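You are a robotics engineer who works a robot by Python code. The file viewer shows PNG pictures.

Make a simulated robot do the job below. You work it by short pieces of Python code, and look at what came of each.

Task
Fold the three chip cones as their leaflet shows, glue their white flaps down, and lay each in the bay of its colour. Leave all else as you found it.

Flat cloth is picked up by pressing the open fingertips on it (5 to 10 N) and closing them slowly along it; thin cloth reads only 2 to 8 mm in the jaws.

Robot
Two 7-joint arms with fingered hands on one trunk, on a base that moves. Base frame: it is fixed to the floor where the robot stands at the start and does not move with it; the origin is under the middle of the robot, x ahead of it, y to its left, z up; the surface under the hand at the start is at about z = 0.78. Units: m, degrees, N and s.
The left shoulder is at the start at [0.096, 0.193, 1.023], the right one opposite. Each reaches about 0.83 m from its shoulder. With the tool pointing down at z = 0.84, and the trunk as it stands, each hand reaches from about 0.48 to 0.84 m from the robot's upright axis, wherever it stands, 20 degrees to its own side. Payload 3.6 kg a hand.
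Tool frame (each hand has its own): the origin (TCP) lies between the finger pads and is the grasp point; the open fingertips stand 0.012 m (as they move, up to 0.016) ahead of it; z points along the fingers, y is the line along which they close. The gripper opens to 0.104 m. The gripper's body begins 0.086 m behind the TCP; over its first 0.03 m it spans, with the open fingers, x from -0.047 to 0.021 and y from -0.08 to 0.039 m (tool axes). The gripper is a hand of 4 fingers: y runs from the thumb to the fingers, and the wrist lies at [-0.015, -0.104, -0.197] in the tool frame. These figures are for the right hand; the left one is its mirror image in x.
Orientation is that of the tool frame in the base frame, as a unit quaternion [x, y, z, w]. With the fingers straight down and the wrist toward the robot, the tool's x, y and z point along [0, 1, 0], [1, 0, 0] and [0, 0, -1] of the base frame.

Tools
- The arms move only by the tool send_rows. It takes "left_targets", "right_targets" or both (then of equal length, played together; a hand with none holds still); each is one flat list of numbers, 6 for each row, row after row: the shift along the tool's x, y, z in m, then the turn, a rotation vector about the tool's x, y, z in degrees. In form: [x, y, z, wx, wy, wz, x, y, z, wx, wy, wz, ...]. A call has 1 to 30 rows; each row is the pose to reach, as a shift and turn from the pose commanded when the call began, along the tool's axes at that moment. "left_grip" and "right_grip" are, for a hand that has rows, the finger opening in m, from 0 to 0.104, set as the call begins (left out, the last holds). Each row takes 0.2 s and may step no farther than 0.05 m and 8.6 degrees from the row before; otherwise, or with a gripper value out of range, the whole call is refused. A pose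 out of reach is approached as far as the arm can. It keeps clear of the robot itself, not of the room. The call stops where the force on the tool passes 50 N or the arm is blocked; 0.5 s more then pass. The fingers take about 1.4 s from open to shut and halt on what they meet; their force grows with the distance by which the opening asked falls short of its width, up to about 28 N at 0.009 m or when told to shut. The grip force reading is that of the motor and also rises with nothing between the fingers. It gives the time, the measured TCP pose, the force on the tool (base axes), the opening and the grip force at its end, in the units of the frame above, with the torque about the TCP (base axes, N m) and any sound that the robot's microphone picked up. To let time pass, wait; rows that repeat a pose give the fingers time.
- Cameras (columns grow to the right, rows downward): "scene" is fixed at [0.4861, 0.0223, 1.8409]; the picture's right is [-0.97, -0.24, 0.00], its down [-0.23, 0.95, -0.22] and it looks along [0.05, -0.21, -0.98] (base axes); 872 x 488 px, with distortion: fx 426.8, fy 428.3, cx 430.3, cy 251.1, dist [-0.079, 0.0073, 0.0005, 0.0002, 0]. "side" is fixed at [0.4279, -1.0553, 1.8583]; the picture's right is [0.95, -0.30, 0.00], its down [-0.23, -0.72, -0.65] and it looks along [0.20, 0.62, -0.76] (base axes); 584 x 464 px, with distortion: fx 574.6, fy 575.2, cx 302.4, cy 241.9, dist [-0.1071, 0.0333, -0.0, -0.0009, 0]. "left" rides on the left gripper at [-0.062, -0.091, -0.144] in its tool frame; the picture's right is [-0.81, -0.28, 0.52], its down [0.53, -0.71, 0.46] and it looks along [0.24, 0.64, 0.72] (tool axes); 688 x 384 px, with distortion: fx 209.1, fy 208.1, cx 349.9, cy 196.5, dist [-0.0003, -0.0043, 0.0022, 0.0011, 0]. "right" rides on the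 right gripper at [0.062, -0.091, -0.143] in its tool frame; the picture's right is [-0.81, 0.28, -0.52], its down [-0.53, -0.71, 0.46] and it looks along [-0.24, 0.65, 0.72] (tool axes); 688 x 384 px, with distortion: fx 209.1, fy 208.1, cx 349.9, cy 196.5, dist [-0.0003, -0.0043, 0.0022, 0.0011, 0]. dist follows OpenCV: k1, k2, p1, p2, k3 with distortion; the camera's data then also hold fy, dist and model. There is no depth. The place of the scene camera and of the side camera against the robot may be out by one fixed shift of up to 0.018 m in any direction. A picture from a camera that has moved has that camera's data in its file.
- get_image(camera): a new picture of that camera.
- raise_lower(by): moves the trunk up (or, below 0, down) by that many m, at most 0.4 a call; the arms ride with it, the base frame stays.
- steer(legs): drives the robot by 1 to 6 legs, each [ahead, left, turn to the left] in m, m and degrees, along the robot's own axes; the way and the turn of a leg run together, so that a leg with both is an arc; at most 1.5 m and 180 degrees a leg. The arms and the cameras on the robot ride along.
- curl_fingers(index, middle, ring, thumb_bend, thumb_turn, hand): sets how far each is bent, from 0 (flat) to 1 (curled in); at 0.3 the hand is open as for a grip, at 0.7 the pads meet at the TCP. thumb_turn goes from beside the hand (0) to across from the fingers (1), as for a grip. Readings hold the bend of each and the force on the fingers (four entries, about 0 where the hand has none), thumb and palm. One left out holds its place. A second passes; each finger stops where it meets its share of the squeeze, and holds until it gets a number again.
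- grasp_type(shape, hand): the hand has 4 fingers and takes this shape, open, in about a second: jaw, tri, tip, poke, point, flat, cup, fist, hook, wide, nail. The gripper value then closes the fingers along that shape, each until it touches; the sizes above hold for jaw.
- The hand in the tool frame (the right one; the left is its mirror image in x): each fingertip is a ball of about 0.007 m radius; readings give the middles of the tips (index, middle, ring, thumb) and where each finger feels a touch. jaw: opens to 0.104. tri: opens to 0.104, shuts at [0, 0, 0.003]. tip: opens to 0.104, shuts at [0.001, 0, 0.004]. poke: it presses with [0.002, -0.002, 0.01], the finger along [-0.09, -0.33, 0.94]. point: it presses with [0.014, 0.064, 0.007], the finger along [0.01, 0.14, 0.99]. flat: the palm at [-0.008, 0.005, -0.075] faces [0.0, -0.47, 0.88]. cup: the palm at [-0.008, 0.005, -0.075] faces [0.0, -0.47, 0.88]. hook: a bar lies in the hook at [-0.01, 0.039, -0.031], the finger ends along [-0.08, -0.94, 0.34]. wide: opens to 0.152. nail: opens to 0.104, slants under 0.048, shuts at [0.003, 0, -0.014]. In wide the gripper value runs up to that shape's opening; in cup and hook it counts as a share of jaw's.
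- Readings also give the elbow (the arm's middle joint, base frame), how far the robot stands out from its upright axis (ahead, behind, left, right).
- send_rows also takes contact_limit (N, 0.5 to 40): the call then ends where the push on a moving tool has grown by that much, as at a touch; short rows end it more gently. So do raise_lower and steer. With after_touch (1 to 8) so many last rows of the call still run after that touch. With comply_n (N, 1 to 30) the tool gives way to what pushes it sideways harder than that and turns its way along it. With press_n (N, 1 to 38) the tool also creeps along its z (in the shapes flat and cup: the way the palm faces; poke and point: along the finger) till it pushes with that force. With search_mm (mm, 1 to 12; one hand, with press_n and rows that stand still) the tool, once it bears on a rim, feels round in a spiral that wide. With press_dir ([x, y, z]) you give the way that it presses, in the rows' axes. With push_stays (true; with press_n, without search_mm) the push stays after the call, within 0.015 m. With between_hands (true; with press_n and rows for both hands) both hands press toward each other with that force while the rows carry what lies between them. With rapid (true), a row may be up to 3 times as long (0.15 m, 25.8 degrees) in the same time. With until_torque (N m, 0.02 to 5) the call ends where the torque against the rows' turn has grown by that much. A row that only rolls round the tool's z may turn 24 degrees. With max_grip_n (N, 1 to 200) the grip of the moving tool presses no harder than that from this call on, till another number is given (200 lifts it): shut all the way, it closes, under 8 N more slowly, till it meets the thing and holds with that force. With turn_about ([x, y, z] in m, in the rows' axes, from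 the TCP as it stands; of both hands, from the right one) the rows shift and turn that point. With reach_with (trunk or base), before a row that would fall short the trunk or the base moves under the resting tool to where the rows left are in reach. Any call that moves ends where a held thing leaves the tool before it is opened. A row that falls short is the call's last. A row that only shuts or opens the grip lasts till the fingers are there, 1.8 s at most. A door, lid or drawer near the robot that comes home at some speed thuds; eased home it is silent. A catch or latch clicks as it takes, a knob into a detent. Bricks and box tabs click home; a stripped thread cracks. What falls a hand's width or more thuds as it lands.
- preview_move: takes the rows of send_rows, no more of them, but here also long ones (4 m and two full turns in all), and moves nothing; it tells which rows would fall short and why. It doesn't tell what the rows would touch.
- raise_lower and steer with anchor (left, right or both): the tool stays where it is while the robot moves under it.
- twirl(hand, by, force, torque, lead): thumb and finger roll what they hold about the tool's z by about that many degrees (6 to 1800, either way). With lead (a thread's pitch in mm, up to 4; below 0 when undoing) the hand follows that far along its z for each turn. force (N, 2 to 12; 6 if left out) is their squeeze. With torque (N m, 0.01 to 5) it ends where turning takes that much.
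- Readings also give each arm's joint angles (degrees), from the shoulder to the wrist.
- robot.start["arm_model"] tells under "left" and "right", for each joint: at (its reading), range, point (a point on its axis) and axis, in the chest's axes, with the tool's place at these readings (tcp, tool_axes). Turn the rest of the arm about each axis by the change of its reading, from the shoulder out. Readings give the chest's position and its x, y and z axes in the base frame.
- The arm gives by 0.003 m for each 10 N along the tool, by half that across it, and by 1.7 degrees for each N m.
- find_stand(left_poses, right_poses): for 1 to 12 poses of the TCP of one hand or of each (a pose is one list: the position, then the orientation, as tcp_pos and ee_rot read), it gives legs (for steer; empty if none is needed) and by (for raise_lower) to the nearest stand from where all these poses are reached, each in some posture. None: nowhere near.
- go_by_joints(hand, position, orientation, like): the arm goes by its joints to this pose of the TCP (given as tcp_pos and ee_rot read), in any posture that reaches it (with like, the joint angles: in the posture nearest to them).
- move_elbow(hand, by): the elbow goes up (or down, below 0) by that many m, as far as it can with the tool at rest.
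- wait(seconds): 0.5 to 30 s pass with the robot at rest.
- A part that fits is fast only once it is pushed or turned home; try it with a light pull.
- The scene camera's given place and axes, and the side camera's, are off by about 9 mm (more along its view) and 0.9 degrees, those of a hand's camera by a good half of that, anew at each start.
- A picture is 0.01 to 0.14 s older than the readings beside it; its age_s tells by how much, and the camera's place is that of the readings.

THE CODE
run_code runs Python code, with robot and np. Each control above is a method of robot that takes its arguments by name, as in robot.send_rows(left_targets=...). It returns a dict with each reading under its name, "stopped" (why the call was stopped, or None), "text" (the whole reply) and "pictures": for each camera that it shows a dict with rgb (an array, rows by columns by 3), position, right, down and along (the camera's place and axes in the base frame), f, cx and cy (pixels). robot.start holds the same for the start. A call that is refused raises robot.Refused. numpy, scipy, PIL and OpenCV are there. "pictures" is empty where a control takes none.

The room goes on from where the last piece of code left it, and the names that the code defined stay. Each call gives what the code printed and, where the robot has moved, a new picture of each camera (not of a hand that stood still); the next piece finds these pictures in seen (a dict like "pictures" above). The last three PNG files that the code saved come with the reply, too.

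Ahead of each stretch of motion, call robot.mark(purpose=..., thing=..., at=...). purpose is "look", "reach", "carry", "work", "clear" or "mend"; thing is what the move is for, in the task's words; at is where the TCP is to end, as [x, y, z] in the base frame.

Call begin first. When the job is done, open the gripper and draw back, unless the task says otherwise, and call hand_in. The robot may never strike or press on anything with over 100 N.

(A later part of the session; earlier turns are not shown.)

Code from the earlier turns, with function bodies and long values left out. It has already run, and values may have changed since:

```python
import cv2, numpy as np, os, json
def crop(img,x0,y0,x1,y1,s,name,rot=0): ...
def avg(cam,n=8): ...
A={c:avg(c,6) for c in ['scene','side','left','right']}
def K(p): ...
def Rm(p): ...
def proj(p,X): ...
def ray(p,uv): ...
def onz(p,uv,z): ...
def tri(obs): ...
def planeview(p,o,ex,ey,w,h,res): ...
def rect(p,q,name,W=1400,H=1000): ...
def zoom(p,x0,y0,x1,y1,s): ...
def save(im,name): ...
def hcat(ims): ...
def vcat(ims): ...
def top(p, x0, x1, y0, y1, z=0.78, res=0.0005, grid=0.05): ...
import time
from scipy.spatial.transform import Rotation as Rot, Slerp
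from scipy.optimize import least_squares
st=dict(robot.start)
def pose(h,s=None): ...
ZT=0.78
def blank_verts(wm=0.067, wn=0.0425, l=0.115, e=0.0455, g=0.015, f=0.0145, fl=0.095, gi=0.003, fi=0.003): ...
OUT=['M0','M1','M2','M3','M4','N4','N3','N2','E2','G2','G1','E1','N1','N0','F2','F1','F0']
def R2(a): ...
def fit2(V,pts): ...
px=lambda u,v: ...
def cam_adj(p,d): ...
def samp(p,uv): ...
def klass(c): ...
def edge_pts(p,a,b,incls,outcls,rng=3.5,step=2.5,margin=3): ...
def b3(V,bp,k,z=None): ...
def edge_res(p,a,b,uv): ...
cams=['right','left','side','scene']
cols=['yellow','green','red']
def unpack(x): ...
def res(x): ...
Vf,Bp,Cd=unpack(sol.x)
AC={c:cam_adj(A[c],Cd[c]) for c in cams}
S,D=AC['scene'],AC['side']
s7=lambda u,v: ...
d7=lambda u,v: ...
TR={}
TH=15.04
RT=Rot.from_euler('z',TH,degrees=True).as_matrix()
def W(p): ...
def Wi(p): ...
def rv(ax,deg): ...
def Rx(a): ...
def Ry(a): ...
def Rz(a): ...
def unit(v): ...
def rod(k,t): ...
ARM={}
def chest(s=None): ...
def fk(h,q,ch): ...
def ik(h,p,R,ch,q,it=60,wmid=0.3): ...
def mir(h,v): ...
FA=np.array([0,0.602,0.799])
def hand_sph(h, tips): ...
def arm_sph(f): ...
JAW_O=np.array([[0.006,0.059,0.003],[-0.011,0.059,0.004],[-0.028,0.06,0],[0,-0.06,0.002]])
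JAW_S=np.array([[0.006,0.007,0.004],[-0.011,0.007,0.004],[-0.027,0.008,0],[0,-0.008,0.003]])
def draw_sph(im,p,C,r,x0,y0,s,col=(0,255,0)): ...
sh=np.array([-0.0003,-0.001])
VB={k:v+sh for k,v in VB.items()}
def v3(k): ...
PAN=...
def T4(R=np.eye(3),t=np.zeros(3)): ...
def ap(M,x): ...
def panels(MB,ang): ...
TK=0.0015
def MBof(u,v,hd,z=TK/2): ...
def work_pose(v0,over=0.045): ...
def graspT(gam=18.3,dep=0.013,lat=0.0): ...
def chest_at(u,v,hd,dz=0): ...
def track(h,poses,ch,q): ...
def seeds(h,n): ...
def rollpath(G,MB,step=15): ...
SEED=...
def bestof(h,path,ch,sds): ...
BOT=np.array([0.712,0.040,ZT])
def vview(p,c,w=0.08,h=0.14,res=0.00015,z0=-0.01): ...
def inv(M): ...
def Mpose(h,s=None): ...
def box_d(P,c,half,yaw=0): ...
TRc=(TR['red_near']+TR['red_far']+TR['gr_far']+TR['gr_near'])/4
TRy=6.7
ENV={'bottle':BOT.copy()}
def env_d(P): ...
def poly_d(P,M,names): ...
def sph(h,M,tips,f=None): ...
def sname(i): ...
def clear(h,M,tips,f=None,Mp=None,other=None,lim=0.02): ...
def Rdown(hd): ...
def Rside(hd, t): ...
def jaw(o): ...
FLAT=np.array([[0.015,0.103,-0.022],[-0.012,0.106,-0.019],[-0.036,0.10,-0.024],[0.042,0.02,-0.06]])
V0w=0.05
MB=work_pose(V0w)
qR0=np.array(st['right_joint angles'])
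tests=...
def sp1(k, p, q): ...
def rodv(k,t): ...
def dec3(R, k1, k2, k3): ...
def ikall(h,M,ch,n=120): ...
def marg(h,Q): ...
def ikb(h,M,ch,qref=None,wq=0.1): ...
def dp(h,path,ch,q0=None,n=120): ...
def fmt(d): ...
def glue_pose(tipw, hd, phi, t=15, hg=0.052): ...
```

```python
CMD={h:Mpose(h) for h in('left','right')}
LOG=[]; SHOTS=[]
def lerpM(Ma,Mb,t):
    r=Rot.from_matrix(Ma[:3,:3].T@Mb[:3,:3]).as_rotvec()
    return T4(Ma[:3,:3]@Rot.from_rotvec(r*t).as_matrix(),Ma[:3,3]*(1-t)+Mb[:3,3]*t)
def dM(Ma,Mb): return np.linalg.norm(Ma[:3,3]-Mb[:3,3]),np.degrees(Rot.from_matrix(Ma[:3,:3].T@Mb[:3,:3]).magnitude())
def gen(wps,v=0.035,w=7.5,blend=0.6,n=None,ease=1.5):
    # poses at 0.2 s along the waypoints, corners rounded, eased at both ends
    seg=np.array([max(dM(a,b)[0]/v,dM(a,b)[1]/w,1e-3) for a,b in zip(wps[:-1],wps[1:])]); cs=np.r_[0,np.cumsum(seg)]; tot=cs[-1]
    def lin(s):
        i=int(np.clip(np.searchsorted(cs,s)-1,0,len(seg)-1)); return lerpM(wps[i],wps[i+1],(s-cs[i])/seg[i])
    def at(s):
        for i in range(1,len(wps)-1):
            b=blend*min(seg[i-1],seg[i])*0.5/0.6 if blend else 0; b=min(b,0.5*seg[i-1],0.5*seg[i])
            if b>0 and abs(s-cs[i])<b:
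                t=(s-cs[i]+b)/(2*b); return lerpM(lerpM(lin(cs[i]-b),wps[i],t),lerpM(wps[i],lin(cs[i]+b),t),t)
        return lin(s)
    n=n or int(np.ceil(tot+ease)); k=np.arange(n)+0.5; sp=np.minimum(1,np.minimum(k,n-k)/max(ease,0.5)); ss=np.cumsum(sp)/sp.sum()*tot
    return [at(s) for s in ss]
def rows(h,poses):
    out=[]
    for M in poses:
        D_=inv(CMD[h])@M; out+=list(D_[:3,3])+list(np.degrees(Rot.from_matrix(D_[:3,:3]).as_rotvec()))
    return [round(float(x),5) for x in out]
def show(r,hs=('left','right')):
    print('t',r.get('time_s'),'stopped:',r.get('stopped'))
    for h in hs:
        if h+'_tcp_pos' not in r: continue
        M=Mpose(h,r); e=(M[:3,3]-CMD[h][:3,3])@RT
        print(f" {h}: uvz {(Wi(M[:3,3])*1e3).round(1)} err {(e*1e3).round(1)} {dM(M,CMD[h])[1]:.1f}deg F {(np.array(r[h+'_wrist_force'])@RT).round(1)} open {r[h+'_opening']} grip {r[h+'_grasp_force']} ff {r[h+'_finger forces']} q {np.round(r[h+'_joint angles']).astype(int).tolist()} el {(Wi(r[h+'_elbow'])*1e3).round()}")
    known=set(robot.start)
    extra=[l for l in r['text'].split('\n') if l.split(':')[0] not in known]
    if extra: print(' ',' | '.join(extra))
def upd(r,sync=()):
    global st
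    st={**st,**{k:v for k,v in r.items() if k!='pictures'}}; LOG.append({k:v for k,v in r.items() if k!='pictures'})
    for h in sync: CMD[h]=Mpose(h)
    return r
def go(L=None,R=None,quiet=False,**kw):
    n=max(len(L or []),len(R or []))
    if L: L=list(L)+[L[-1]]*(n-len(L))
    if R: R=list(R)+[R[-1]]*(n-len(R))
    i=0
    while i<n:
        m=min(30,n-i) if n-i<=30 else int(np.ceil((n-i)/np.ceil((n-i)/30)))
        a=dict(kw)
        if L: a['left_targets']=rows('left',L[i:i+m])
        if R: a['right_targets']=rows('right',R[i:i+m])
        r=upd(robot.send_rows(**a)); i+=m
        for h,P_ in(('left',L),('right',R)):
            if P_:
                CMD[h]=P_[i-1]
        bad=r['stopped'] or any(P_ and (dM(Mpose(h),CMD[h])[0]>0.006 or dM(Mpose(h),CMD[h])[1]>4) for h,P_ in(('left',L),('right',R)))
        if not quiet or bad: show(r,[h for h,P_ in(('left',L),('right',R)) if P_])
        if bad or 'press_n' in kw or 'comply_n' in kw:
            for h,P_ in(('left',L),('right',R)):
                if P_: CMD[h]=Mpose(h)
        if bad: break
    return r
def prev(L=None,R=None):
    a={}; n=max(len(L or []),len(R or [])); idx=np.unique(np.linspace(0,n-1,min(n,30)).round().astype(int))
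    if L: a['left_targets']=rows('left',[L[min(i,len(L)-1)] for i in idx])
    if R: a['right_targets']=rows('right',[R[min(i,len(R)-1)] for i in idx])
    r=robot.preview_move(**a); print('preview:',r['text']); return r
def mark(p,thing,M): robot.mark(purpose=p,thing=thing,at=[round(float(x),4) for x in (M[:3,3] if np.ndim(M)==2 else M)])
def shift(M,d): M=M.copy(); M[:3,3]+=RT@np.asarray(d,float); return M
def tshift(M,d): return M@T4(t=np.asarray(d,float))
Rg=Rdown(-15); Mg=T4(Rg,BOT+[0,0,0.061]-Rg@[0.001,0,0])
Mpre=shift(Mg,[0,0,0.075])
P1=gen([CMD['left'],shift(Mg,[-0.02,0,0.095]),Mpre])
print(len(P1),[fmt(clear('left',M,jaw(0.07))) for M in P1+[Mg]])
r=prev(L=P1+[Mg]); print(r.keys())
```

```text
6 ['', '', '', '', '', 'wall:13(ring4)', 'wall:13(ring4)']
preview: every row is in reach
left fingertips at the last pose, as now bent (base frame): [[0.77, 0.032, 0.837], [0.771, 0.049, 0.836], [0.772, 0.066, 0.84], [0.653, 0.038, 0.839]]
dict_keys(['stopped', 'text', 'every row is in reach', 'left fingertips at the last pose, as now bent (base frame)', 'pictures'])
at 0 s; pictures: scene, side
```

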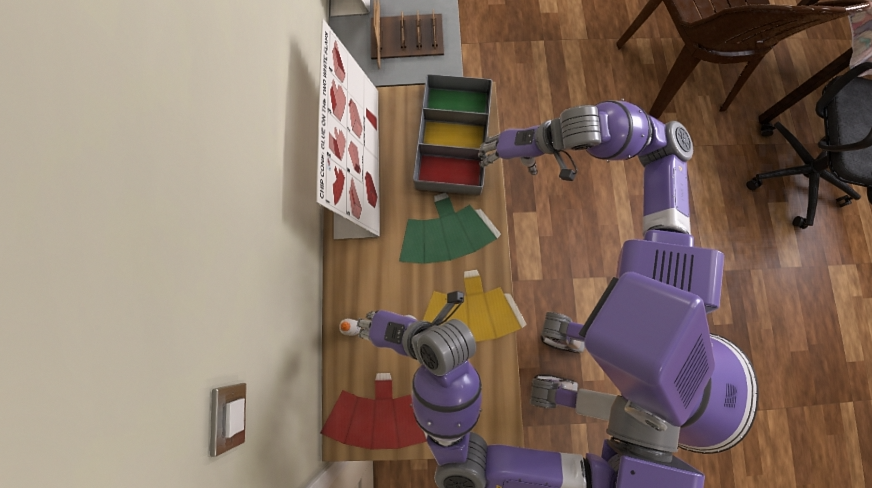

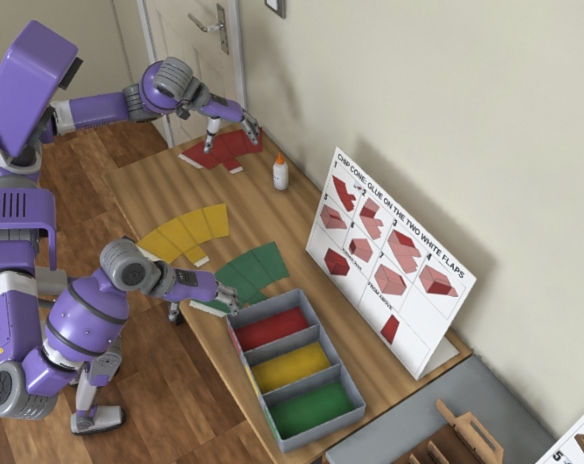

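```python
def snap(c,tag='',n=3):
    p=avg(c,n); p['tag']=tag; p['cam']=c
    if c in('left','right'): p['M']=Mpose(c); p['tips']=np.array(st[c+'_fingertips'])
    SHOTS.append(p); return p
for c in A:
    p=dict(A[c]); p['tag']='start'; p['cam']=c
    if c in('left','right'): p['M']=Mpose(c); p['tips']=np.array(st[c+'_fingertips'])
    SHOTS.append(p)
mark('reach','glue bottle',Mg)
r=go(L=gen([CMD['left'],shift(Mg,[-0.02,0,0.095]),Mpre],v=0.028),left_grip=0.064)
print(r['text'])
pl=snap('left','pre bottle',5)
uv=proj(pl,BOT+[0,0,0.05])[0].astype(int); print(uv)
save(zoom(pl,uv[0]-70,uv[1]-70,uv[0]+70,uv[1]+70,7),'a.png')
```

```text
t 1.8 stopped: None
 left: uvz [404.  -68.2 135.6] err [ 0.9 -0.2 -0.4] 0.1deg F [ 0.9 -0.2 -0.5] open 0.0664 grip 0.0 ff [0.0, 0.0, 0.0, 0.1, 0.0, 0.0] q [119, 10, -55, 65, 41, -88, 41] el [157. 194. 216.]
  left joints allow a turn about the tool's z of: [60.0, -50.0]
time_s: 1.8
left_tcp_pos: [0.7129, 0.039, 0.9156]
left_ee_rot: [0.707, 0.707, 0.0, -0.001]
left_wrist_force: [0.9, 0.0, -0.5]
left_wrist_torque: [-0.02, -0.01, 0.02]
left_opening: 0.0664
left_grasp_force: 0.0
left_shape: jaw
left_bend: [0.45, 0.45, 0.45, 0.44, 0.99]
left_finger forces: [0.0, 0.0, 0.0, 0.1, 0.0, 0.0]
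left_fingertips: [[-0.0061, 0.04, 0.0041], [0.0111, 0.0386, 0.0049], [0.0263, 0.0394, -0.0003], [0.0, -0.0396, 0.0033]]
left_joint angles: [119.0, 10.5, -55.4, 64.6, 41.3, -88.5, 40.7]
left_elbow: [0.4062, 0.2282, 0.996]
right_tcp_pos: [0.4295, -0.3964, 0.9255]
right_ee_rot: [0.707, 0.707, 0.0, 0.001]
right_wrist_force: [0.0, 0.2, -0.4]
right_wrist_torque: [0.01, -0.02, -0.01]
right_opening: 0.1036
right_grasp_force: 0.1
right_shape: jaw
right_bend: [0.3, 0.3, 0.3, 0.3, 0.97]
right_finger forces: [0.0, 0.1, 0.0, 0.0, 0.1, 0.0]
right_fingertips: [[0.0063, 0.058, 0.0033], [-0.011, 0.0586, 0.0042], [-0.0279, 0.0588, -0.0007], [-0.0005, -0.0592, 0.0018]]
right_joint angles: [19.5, 76.4, 47.8, 124.3, 79.4, -88.6, 23.7]
right_elbow: [0.1004, -0.5018, 0.9695]
left joints allow a turn about the tool's z of: [60.0, -50.0]
trunk travel left (down, up): [-0.25, 0.286]
robot x, y, heading: [-0.0022, 0.0008, 0.1]
stands out: [0.782, 0.292, 0.305, 0.569]
chest position: [0.0795, 0.0001, 1.0351]
chest axes: [[0.8016, 0.0, -0.5979], [0.0, 1.0, 0.0], [0.5979, 0.0, 0.8016]]
[385 260]
at 2 s; pictures: scene, left, side, a.png
```

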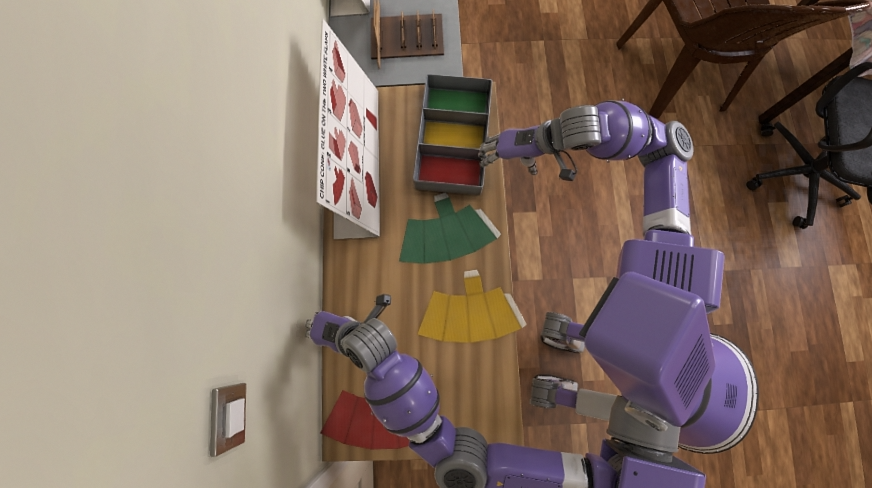

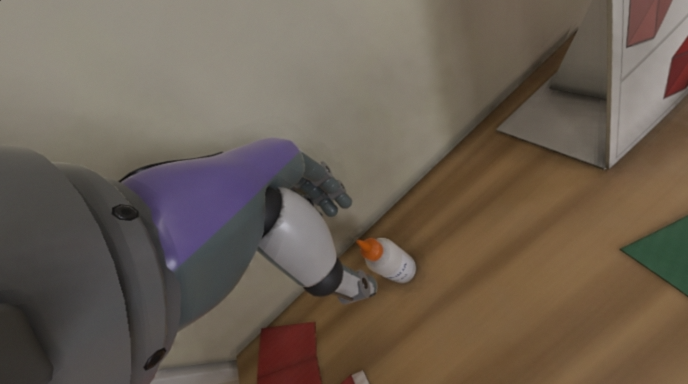

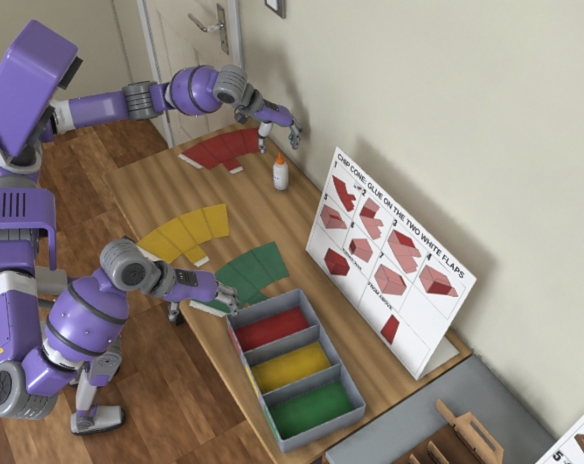

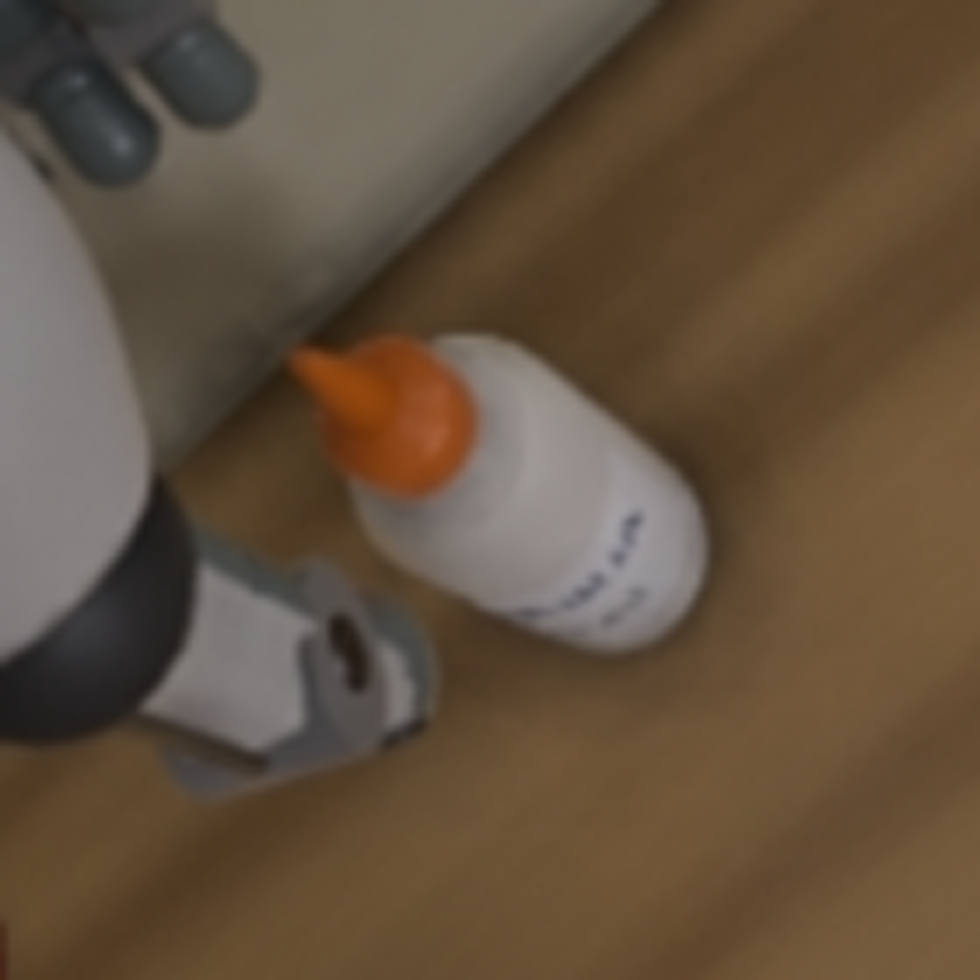

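```python
CAL={}
for c in('left','right'):
    R0=Mpose(c,robot.start)[:3,:3]; CAL[c]=np.r_[R0.T@Cd[c][:3],R0.T@Cd[c][3:]]
for c in('scene','side'): CAL[c]=Cd[c].copy()
def cal(p,d=None):
    c=p['cam']; d=CAL[c] if d is None else d
    if c in('left','right'): R=p['M'][:3,:3]; d=np.r_[R@d[:3],R@d[3:]]
    return cam_adj(p,d)
z7=lambda u,v:(315+(u+.5)/7-.5,190+(v+.5)/7-.5)
print(tri([(cal(pl),z7(297,354)),(AC['left'],(325+15.2,175+18.8)),(D,(260+(994-754)/12,140+145/12))]))
ims=[]
for p in(pl,cal(pl)):
    im=zoom(p,290,160,430,310,6).copy()
    draw_sph(im,p,ap(pl['M'],pl['tips']),[0.007]*4,290,160,6)
    for z,rr in[(0,0.019),(0.07,0.019),(0.095,0.0105),(0.115,0.001)]:
        a=np.linspace(0,2*np.pi,40); uv=(proj(p,BOT+np.c_[rr*np.cos(a),rr*np.sin(a),a*0+z])-[290,160]+.5)*6
        cv2.polylines(im,[uv.astype(np.int32)],True,(255,255,0),1,cv2.LINE_AA)
    ims.append(im)
save(hcat(ims),'a.png')
```

```text
(array([0.71380239, 0.041768  , 0.89289368]), [np.float64(0.0017161317748183584), np.float64(0.002477586787871753), np.float64(0.0010013211838966075)])
at 2 s; pictures: a.png
```

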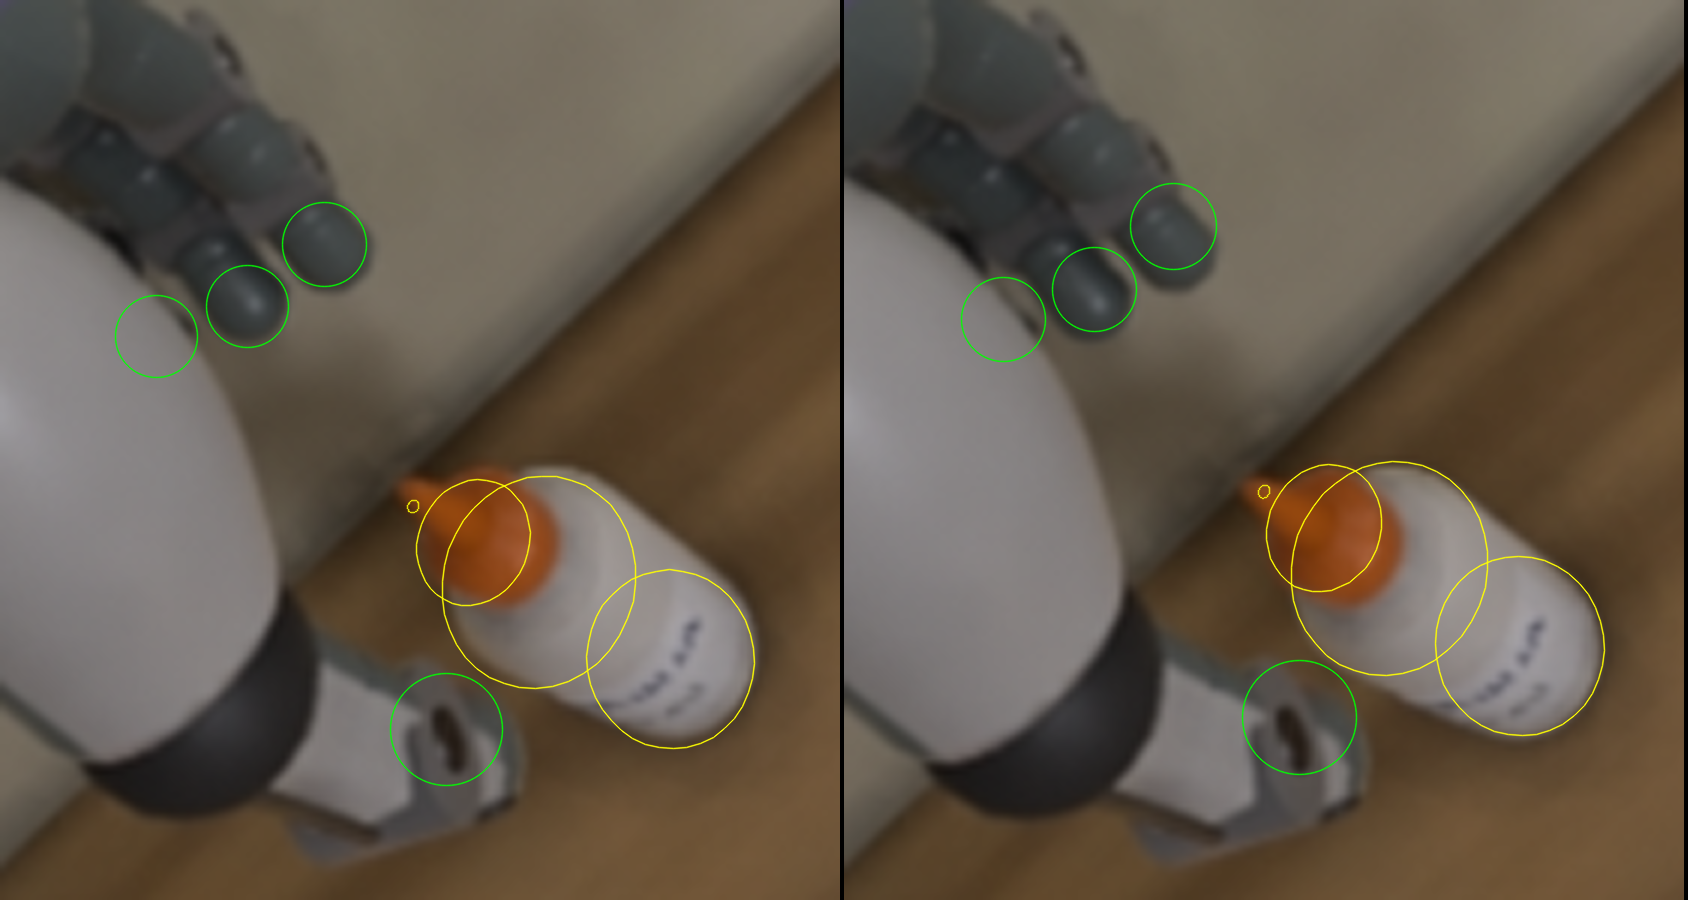

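```python
BOT0=BOT+[0.001,-0.002,0]
Mg=T4(Rg,BOT0+[0,0,0.059]-Rg@[0.001,0,0])
mark('reach','glue bottle',Mg)
r=go(L=gen([CMD['left'],Mg],v=0.022))
r=go(L=[Mg],left_grip=0.0,max_grip_n=6)
print(r['left_fingertips'],[ (k,v) for k,v in r.items() if 'touch' in k])
```

```text
t 3.4 stopped: None
 left: uvz [404.  -72.7  57.8] err [ 0.3 -2.6 -1.2] 0.1deg F [-0.5  0.9  0.3] open 0.0664 grip 0.1 ff [0.0, 0.1, 0.0, 0.0, 0.0, 0.0] q [112, 12, -59, 67, 38, -82, 44] el [154. 202. 178.]
  left joints allow a turn about the tool's z of: [70.0, -50.0]
t 5.5 stopped: None
 left: uvz [403.7 -72.9  57.8] err [ 0.1 -2.7 -1.2] 0.1deg F [ 0.8 -0.5 -0.3] open 0.0287 grip 6.4 ff [3.7, 2.3, 0.0, 0.1, 6.1, 0.1] q [112, 12, -59, 67, 38, -82, 44] el [154. 202. 178.]
  left_mean force: [0.18, 0.08, -0.09] | left_touch: [[-0.006, 0.0165, 0.0056], [0.0087, 0.0166, 0.0037], -, [-0.0002, -0.0199, 0.0032]] | right_mean force: [-0.02, 0.16, -0.17] | left joints allow a turn about the tool's z of: [70.0, -50.0]
[[-0.0059, 0.0197, 0.0054], [0.0111, 0.0216, 0.0046], [0.0262, 0.014, 0.0003], [0.0001, -0.0256, 0.0026]] [('left_touch', [[-0.006, 0.0165, 0.0056], [0.0087, 0.0166, 0.0037], None, [-0.0002, -0.0199, 0.0032]])]
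at 5 s; pictures: scene, left, side
```

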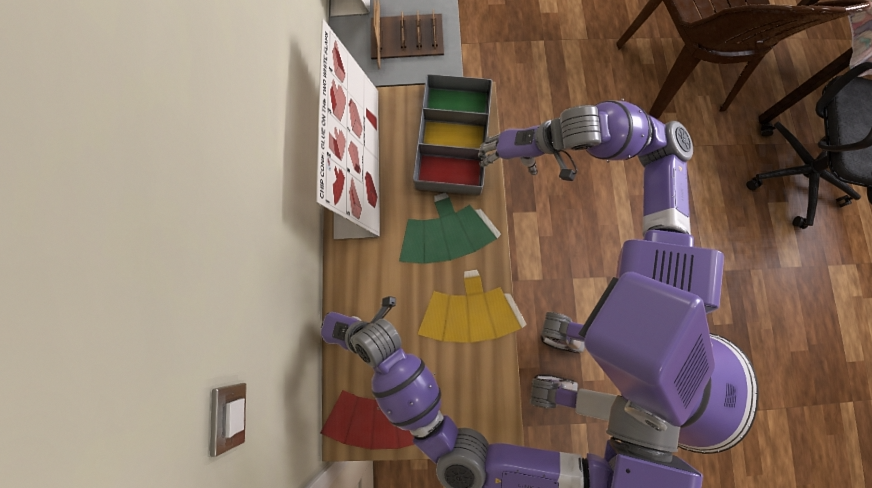

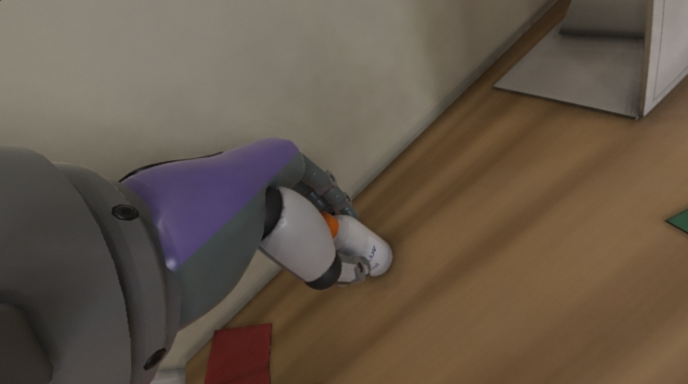

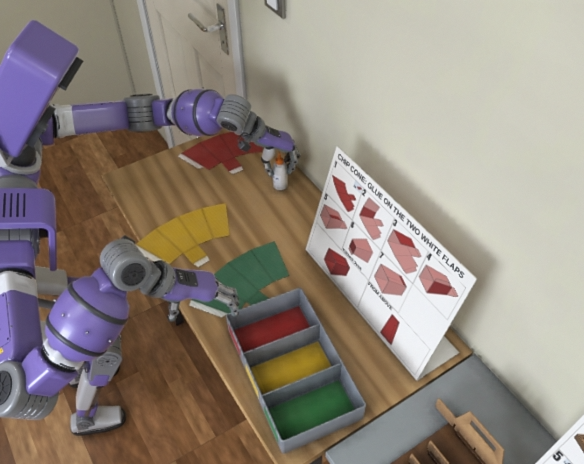

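```python
BOT_HOME=ap(Mpose('left'),[0.0005,-0.001,0]); BOT_HOME[2]=ZT; print(BOT_HOME)
GB_L=inv(Mpose('left'))@T4(np.eye(3),BOT_HOME)   # bottle in the left tool frame
ENV['bottle']=None
M1=T4(Rg,[0.64,0.21,0.935])
mark('carry','glue bottle',W([0.19,-0.08,0.058]))
r=go(L=gen([CMD['left'],shift(CMD['left'],[-0.005,0,0.05]),M1],v=0.035))
def drive(u,v,hd,**kw):
    x,y,a=st['robot x, y, heading']; d=R2(-a)@(W([u,v,0])[:2]-[x,y]); th=TH+hd-a; t=np.radians(th)/2
    leg=R2(-th/2)@d*(t/np.sin(t) if abs(t)>1e-6 else 1)
    old={h:inv(Mpose(h))@CMD[h] for h in CMD}
    r=upd(robot.steer(legs=[[float(leg[0]),float(leg[1]),float(th)]],**kw))
    for h in CMD: CMD[h]=Mpose(h)
    x,y,a=st['robot x, y, heading']; print('base',Wi([x,y,ZT]).round(3),a-TH); show(r); return r
if r['stopped'] is None and r['left_opening']>0.02:
    r=drive(-0.57,-0.14,7)
```

```text
[0.7128 0.0349 0.78  ]
t 7.7 stopped: None
 left: uvz [379.1 115.1 155.4] err [ 1.1 -0.8  0.4] 0.1deg F [ 0.1 -0.1  0.1] open 0.0281 grip 6.2 ff [3.6, 2.3, 0.0, 0.0, 5.8, 0.1] q [112, 40, -46, 93, 53, -96, 36] el [135. 355. 196.]
  left_touch: [[-0.005, 0.015, 0.004], [0.0091, 0.0161, 0.0031], -, [-0.0003, -0.0199, 0.0036]] | left joints allow a turn about the tool's z of: [100.0, -110.0]
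base [-0.57  -0.145  0.   ] 7.260000000000002
t 10.6 stopped: None
 left: uvz [ 39.4 144.6 154.6] err [0. 0. 0.] 0.0deg F [ 0.2  0.4 -1.3] open 0.0285 grip 6.1 ff [4.4, 2.3, 0.0, 0.0, 6.7, 0.0] q [112, 40, -46, 93, 53, -96, 36] el [-274.  272.  195.]
 right: uvz [ -91.4 -481.7  146.5] err [0. 0. 0.] 0.0deg F [ 0.6 -0.3  0.9] open 0.1036 grip 0.1 ff [0.0, 0.0, 0.1, 0.0, 0.1, 0.1] q [20, 76, 48, 124, 80, -89, 24] el [-404. -629.  185.]
  left_touch: [[-0.0048, 0.0142, 0.0044], [0.009, 0.0151, 0.0039], -, [0.0001, -0.0213, 0.0028]]
at 11 s; pictures: scene, right, left, side
```

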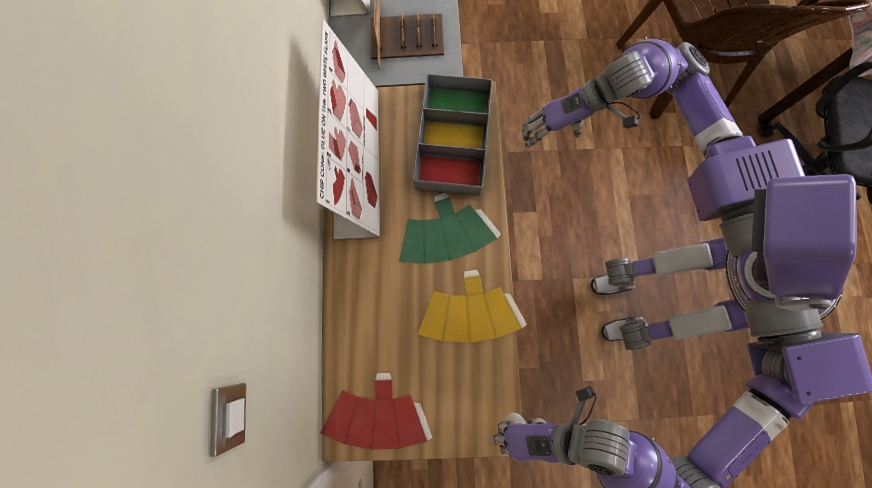

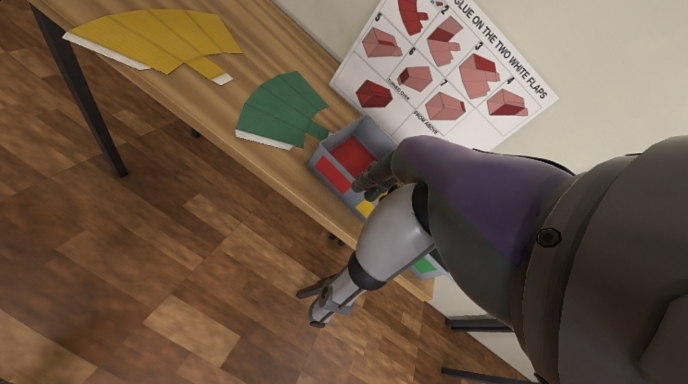

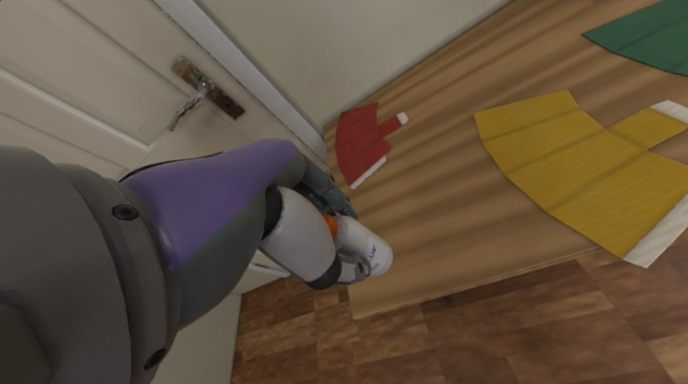

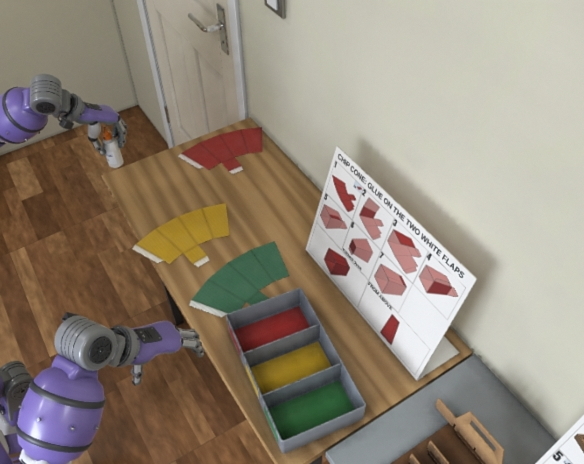

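```python
for c in cams: snap(c,'stand',4)
def tipoverlay(p,d=None,s=6,box=None):
    pc=cal(p,d); T=ap(p['M'],p['tips']); uv=proj(pc,T); c=uv.mean(0).astype(int)
    box=box or (max(c[0]-70,0),max(c[1]-95,0),c[0]+70,min(c[1]+115,384)); im=zoom(p,*box,s).copy(); im=np.clip(im*1.4,0,255).astype(np.uint8)
    draw_sph(im,pc,T,[0.007]*4,box[0],box[1],s); print(box,((uv-box[:2]+.5)*s).round()); return im
pr=[p for p in SHOTS if p['cam']=='right']; 
save(hcat([tipoverlay(pr[-1],np.zeros(6),5),tipoverlay(SHOTS[2],np.zeros(6),5)]),'a.png')
save(np.clip(zoom(pr[-1],0,0,340,200,4.5)*1.2,0,255).astype(np.uint8),'b.png')
print([(p['cam'],p['tag']) for p in SHOTS])
```

```text
(np.int64(291), np.int64(126), np.int64(431), np.int64(336)) [[346. 299.]
 [410. 344.]
 [486. 375.]
 [181. 910.]]
(np.int64(266), np.int64(129), np.int64(406), np.int64(339)) [[361. 302.]
 [303. 342.]
 [225. 374.]
 [535. 910.]]
[('scene', 'start'), ('side', 'start'), ('left', 'start'), ('right', 'start'), ('left', 'pre bottle'), ('right', 'stand'), ('left', 'stand'), ('side', 'stand'), ('scene', 'stand')]
at 11 s; pictures: a.png, b.png
```

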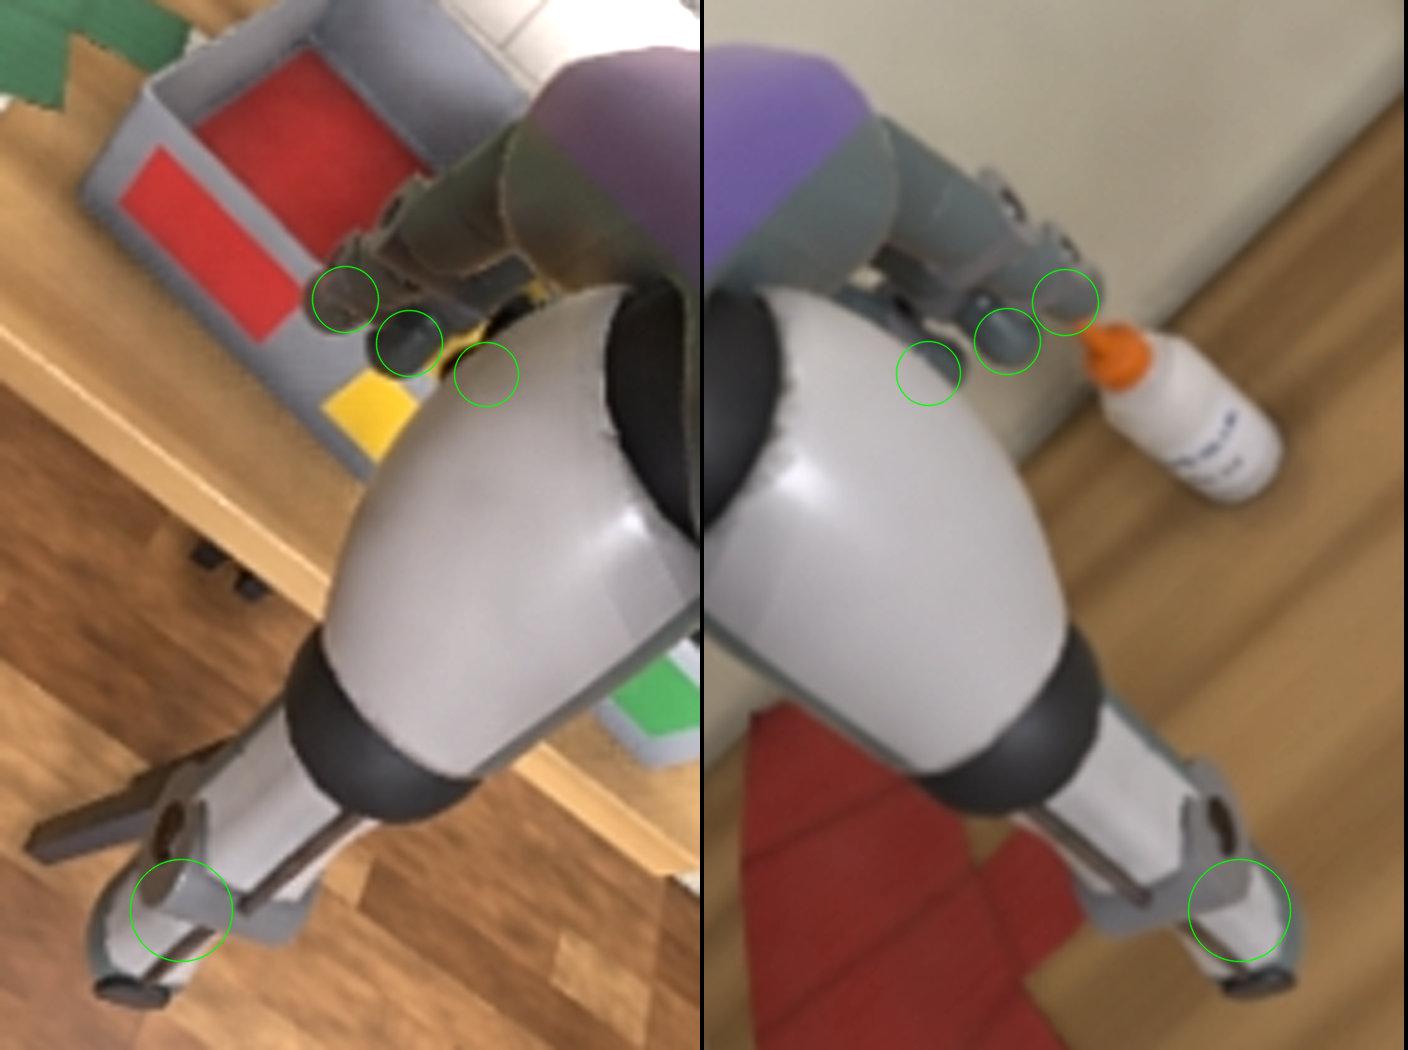

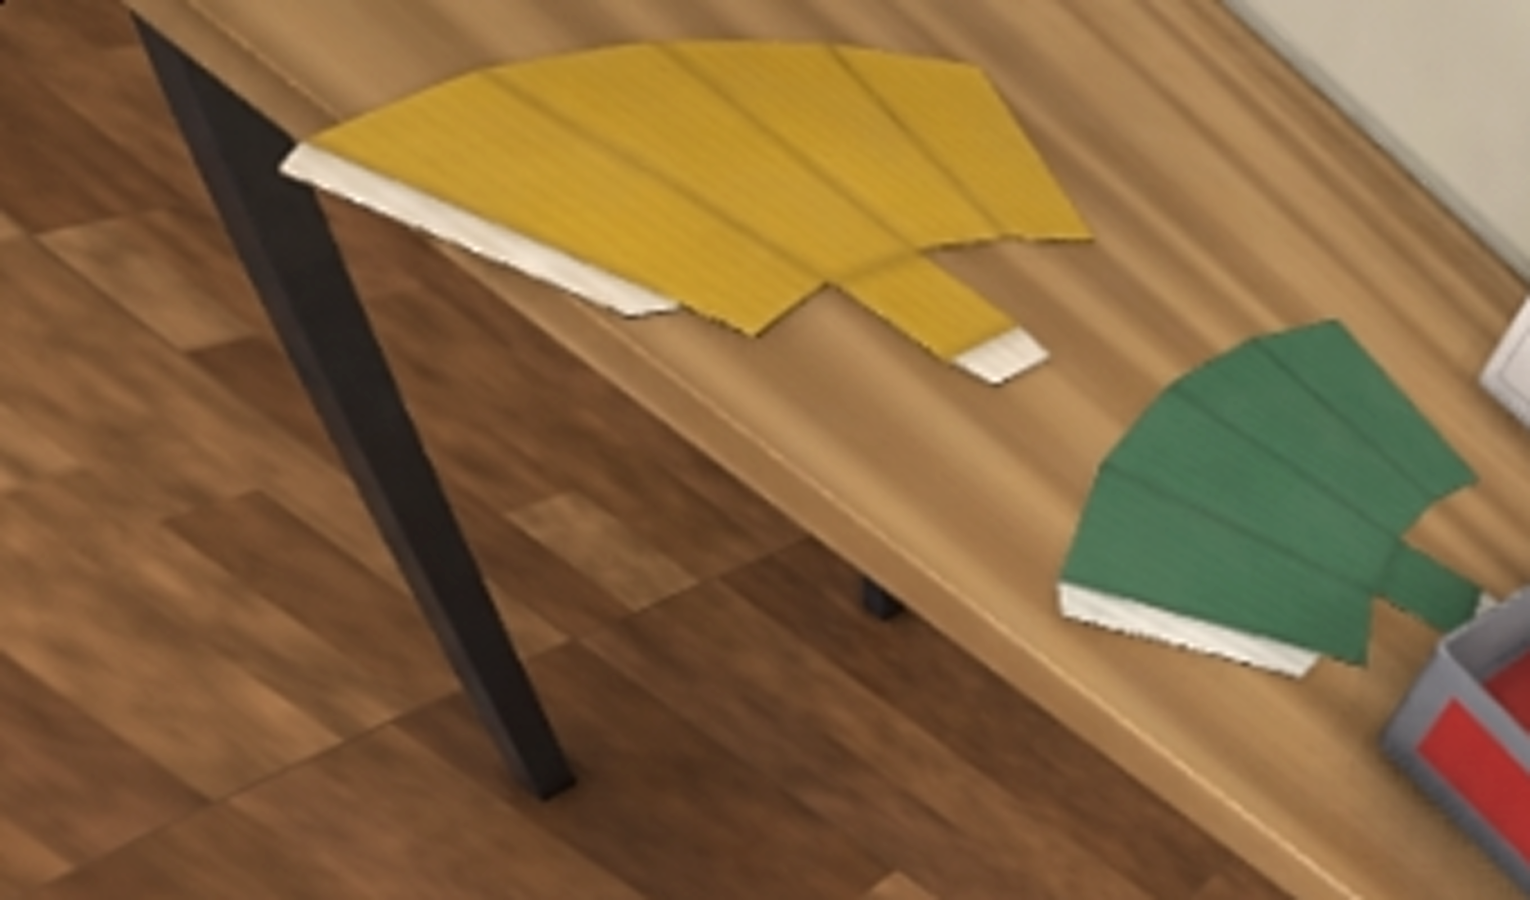

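```python
ZC=ZT+0.001
def blank_edges(pc,col,bp,rng=3,V=None):
    V=V or VB; out=[]
    for i,k in enumerate(OUT):
        k2=OUT[(i+1)%len(OUT)]; white=(k[0] in 'FG' or k2[0] in 'FG') and k!='N0'
        uv=edge_pts(pc,b3(V,bp,k,ZC),b3(V,bp,k2,ZC),['white'] if white else [col],['wood'],rng=rng,margin=3,step=3)
        if len(uv): out.append((k,k2,uv))
    for k,k2 in [('M0','F2'),('E1','E2')]:
        uv=edge_pts(pc,b3(V,bp,k,ZC),b3(V,bp,k2,ZC),['white'],[col],rng=rng,margin=3,step=3)
        if len(uv): out.append((k,k2,uv))
    return out
def fit_blank(pcs,col,bp,rngs=(8,5,3,3),ret=False):
    bp=np.array(bp,float)
    for g in rngs:
        E=[(pc,)+e for pc in pcs for e in blank_edges(pc,col,bp,g)]
        if sum(len(e[3]) for e in E)<15: return (bp,[]) if ret else bp
        b0=bp.copy()
        s=least_squares(lambda x:np.concatenate([edge_res(pc,b3(VB,x,k,ZC),b3(VB,x,k2,ZC),uv) for pc,k,k2,uv in E]+[(x-b0)*[30,30,0.1]]),bp,loss='soft_l1',f_scale=0.7,x_scale=[.001,.001,.3]); bp=s.x
    return (bp,E) if ret else bp
BP={c:np.r_[Bp[c][:2]-R2(Bp[c][2])@sh,Bp[c][2]] for c in cols}
OBS=[]   # (shot index, blank key, edges)
for i,p in enumerate(SHOTS):
    for col in cols:
        b,E=fit_blank([cal(p)],col,BP[col],ret=True); n=sum(len(e[3]) for e in E)
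        if n>25: OBS.append((i,col,[e[1:] for e in E])); print(p['cam'],p['tag'],col,n,((b-BP[col])*[1e3,1e3,1]).round(1))
TIPO=[(4,0,(290+330/6-.5,160+249/6-.5)),(4,1,(290+248/6-.5,160+302/6-.5)),(2,0,(266+(1070-704)/5-.5,129+289/5-.5)),(2,1,(266+(1008-704)/5-.5,129+337/5-.5)),(5,0,(291+337/5-.5,126+301/5-.5)),(5,1,(291+400/5-.5,126+345/5-.5))]
ZOBS=[]
def BA(freeV=True):
    global VB,ZC
    bk=list(BP); ks=list(VB); sh_=sorted({o[0] for o in OBS if SHOTS[o[0]]['cam'] in('left','right')})
    nb=3*len(bk)
    def unp(x):
        return ({c:x[6*i:6*i+6] for i,c in enumerate(cams)},x[24],{k:x[25+3*i:28+3*i] for i,k in enumerate(bk)},{k:VB[k]+x[25+nb+2*i:27+nb+2*i] for i,k in enumerate(ks)},{s:x[59+nb+6*i:65+nb+6*i] for i,s in enumerate(sh_)})
    rays={}
    for j,(i,b,E) in enumerate(OBS):
        p=SHOTS[i]; rays[j]=[ray(p,uv)@Rm(p).T for k,k2,uv in E]
    def res(x):
        C,z,B,V,N=unp(x); r=[]
        for j,(i,b,E) in enumerate(OBS):
            pc=cal(SHOTS[i],C[SHOTS[i]['cam']])
            if i in N: pc=cam_adj(pc,N[i])
            Rc=Rm(pc); P3={k:np.r_[R2(B[b][2])@V[k]+B[b][:2],z]-pc['position'] for k in V}
            for (k,k2,uv),d in zip(E,rays[j]): r.append(d@(Rc@unit(np.cross(P3[k],P3[k2])))*pc['f']/0.6)
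        for i,f,uv in TIPO:
            p=SHOTS[i]; r.append((proj(cal(p,C[p['cam']]),ap(p['M'],p['tips'][f]))[0]-uv)/1.2)
        r.append(x[25+nb:59+nb]/(0.001 if freeV else 1e-5)); r.append([(z-0.781)/0.004]+[(z-zo)/0.0004 for zo in ZOBS])
        for c in cams: r.append(C[c]/(np.r_[[.003]*3,[.005]*3] if c in('left','right') else np.r_[[.012]*3,[.01]*3]))
        for s in N: r.append(N[s]/np.r_[[.0005]*3,[.0015]*3])
        return np.concatenate(r)
    x0=np.r_[np.concatenate([CAL[c] for c in cams]),ZC,np.concatenate([BP[k] for k in bk]),np.zeros(34+6*len(sh_))]
    s=least_squares(res,x0,loss='soft_l1',x_scale='jac',max_nfev=12); C,z,B,V,N=unp(s.x)
    print('rms',np.sqrt(np.mean(s.fun**2)),'z',z)
    for c in cams: print(c,(C[c][:3]*1e3).round(1),np.degrees(C[c][3:]).round(2))
    print('shot noise',{k:((v[:3]*1e3).round(1).tolist(),np.degrees(v[3:]).round(2).tolist()) for k,v in N.items()})
    CAL.update(C); BP.update(B); VB=V; ZC=z
t0=time.time();BA();print(time.time()-t0,BP)
print({k:(v*1e3).round(1).tolist() for k,v in VB.items()})
```

```text
scene start yellow 72 [0.1 0.1 0.1]
scene start green 84 [-0.2  0.2  0.2]
scene start red 75 [-0.6 -0.4  0.2]
side start yellow 66 [-0.3 -0.8  0.2]
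side start green 59 [-0.  -0.9  0. ]
left start yellow 160 [-0.   0.1 -0. ]
left start green 133 [0.1 0.9 0.1]
left start red 65 [ 0.1 -0.9  0. ]
right start yellow 149 [-0.5 -0.7  0.1]
right start green 165 [-0.3 -0.3 -0.1]
left pre bottle green 50 [0.2 1.6 0.3]
left pre bottle red 61 [-1.2  0.9  0.1]
right stand yellow 152 [-0.3 -2.1  0. ]
right stand green 99 [-1.1 -2.7 -0.2]
left stand yellow 192 [ 0.2 -0.5  0.1]
left stand green 60 [-2.1  2.2  0.5]
left stand red 85 [-2.3 -1.  -0. ]
side stand yellow 77 [-0.  -0.6  0.1]
side stand green 74 [ 0.  -0.8 -0. ]
side stand red 63 [-0.7 -1.4  0.2]
scene stand yellow 99 [ 0.1 -0.1  0. ]
scene stand green 88 [-0.2  0.1  0.2]
scene stand red 101 [-0.6 -0.3  0.2]
rms 0.3143947634465623 z 0.7809509256247779
right [-2.9  3.1  1.6] [ 0.   -0.14 -0.27]
left [1.9 3.7 1.5] [ 0.44 -0.18 -0.3 ]
side [-2.  1.  2.] [ 0.07 -0.16  0.  ]
scene [ 9.8 -1.1  1. ] [ 1.14 -1.12 -0.62]
shot noise {2: ([0.3, -0.4, -0.3], [0.16, 0.01, 0.15]), 3: ([-0.4, -0.0, -0.1], [0.05, 0.02, -0.01]), 4: ([0.1, -0.1, 0.1], [-0.05, -0.01, 0.01]), 5: ([0.4, 0.1, 0.0], [-0.05, -0.04, 0.03]), 6: ([-0.6, 0.7, 0.3], [-0.05, -0.01, -0.11])}
16.09707283973694 {'yellow': array([  0.39485791,  -0.00262046, -67.77280012]), 'green': array([  0.4887213 ,  -0.19526024, -57.79613507]), 'red': array([  0.56784611,   0.29651094, -74.36223277])}
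{'M0': [14.1, -100.2], 'N0': [122.6, -64.2], 'M1': [0.4, -32.6], 'N1': [113.8, -20.9], 'M2': [0.4, 33.2], 'N2': [114.0, 20.6], 'M3': [14.4, 97.4], 'N3': [123.1, 62.2], 'M4': [41.0, 157.0], 'N4': [139.9, 99.8], 'F0': [21.9, -112.6], 'F2': [104.6, -71.1], 'F1': [101.8, -86.5], 'E1': [159.6, -21.3], 'E2': [159.6, 20.5], 'G1': [175.1, -15.8], 'G2': [175.2, 14.9]}
at 11 s; pictures: none, as the robot has not moved
```

```python
def topT(pc,u0,u1,v0,v1,z=0.001,res=0.0004,grid=0.02,gain=1.0):
    im=planeview(pc,W([u1,v1,z]),-RT[:,1],-RT[:,0],v1-v0,u1-u0,res); im=np.clip(im*gain,0,255).astype(np.uint8)
    if grid:
        for x in np.arange(np.ceil(u0/grid)*grid,u1,grid):
            a=int(round((u1-x)/res)); cv2.putText(im,f'{x*1e3:.0f}',(2,a+4),0,0.4,(255,255,255),1)
            for y in np.arange(np.ceil(v0/grid)*grid,v1,grid):
                b=int(round((v1-y)/res)); cv2.drawMarker(im,(b,a),(0,255,255),cv2.MARKER_CROSS,5,1)
        for y in np.arange(np.ceil(v0/grid)*grid,v1,grid):
            b=int(round((v1-y)/res)); cv2.putText(im,f'{y*1e3:.0f}',(b-10,12),0,0.35,(255,255,255),1)
    return im
save(vcat([topT(cal(SHOTS[i]),-0.035,0.045,-0.4,0.26,z=0.0,res=0.00042,gain=1.3) for i in(6,5,3,7,8)]),'a.png')
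def MBw(bp): return T4(Rz(bp[2]),[bp[0],bp[1],ZT+TK/2])
MBy=MBw(BP['yellow']); print(Wi(MBy[:3,3]),BP['yellow'][2]-TH)
```

```text
[ 0.08609983 -0.02584823  0.00075   ] -82.81280012301875
at 11 s; pictures: a.png
```

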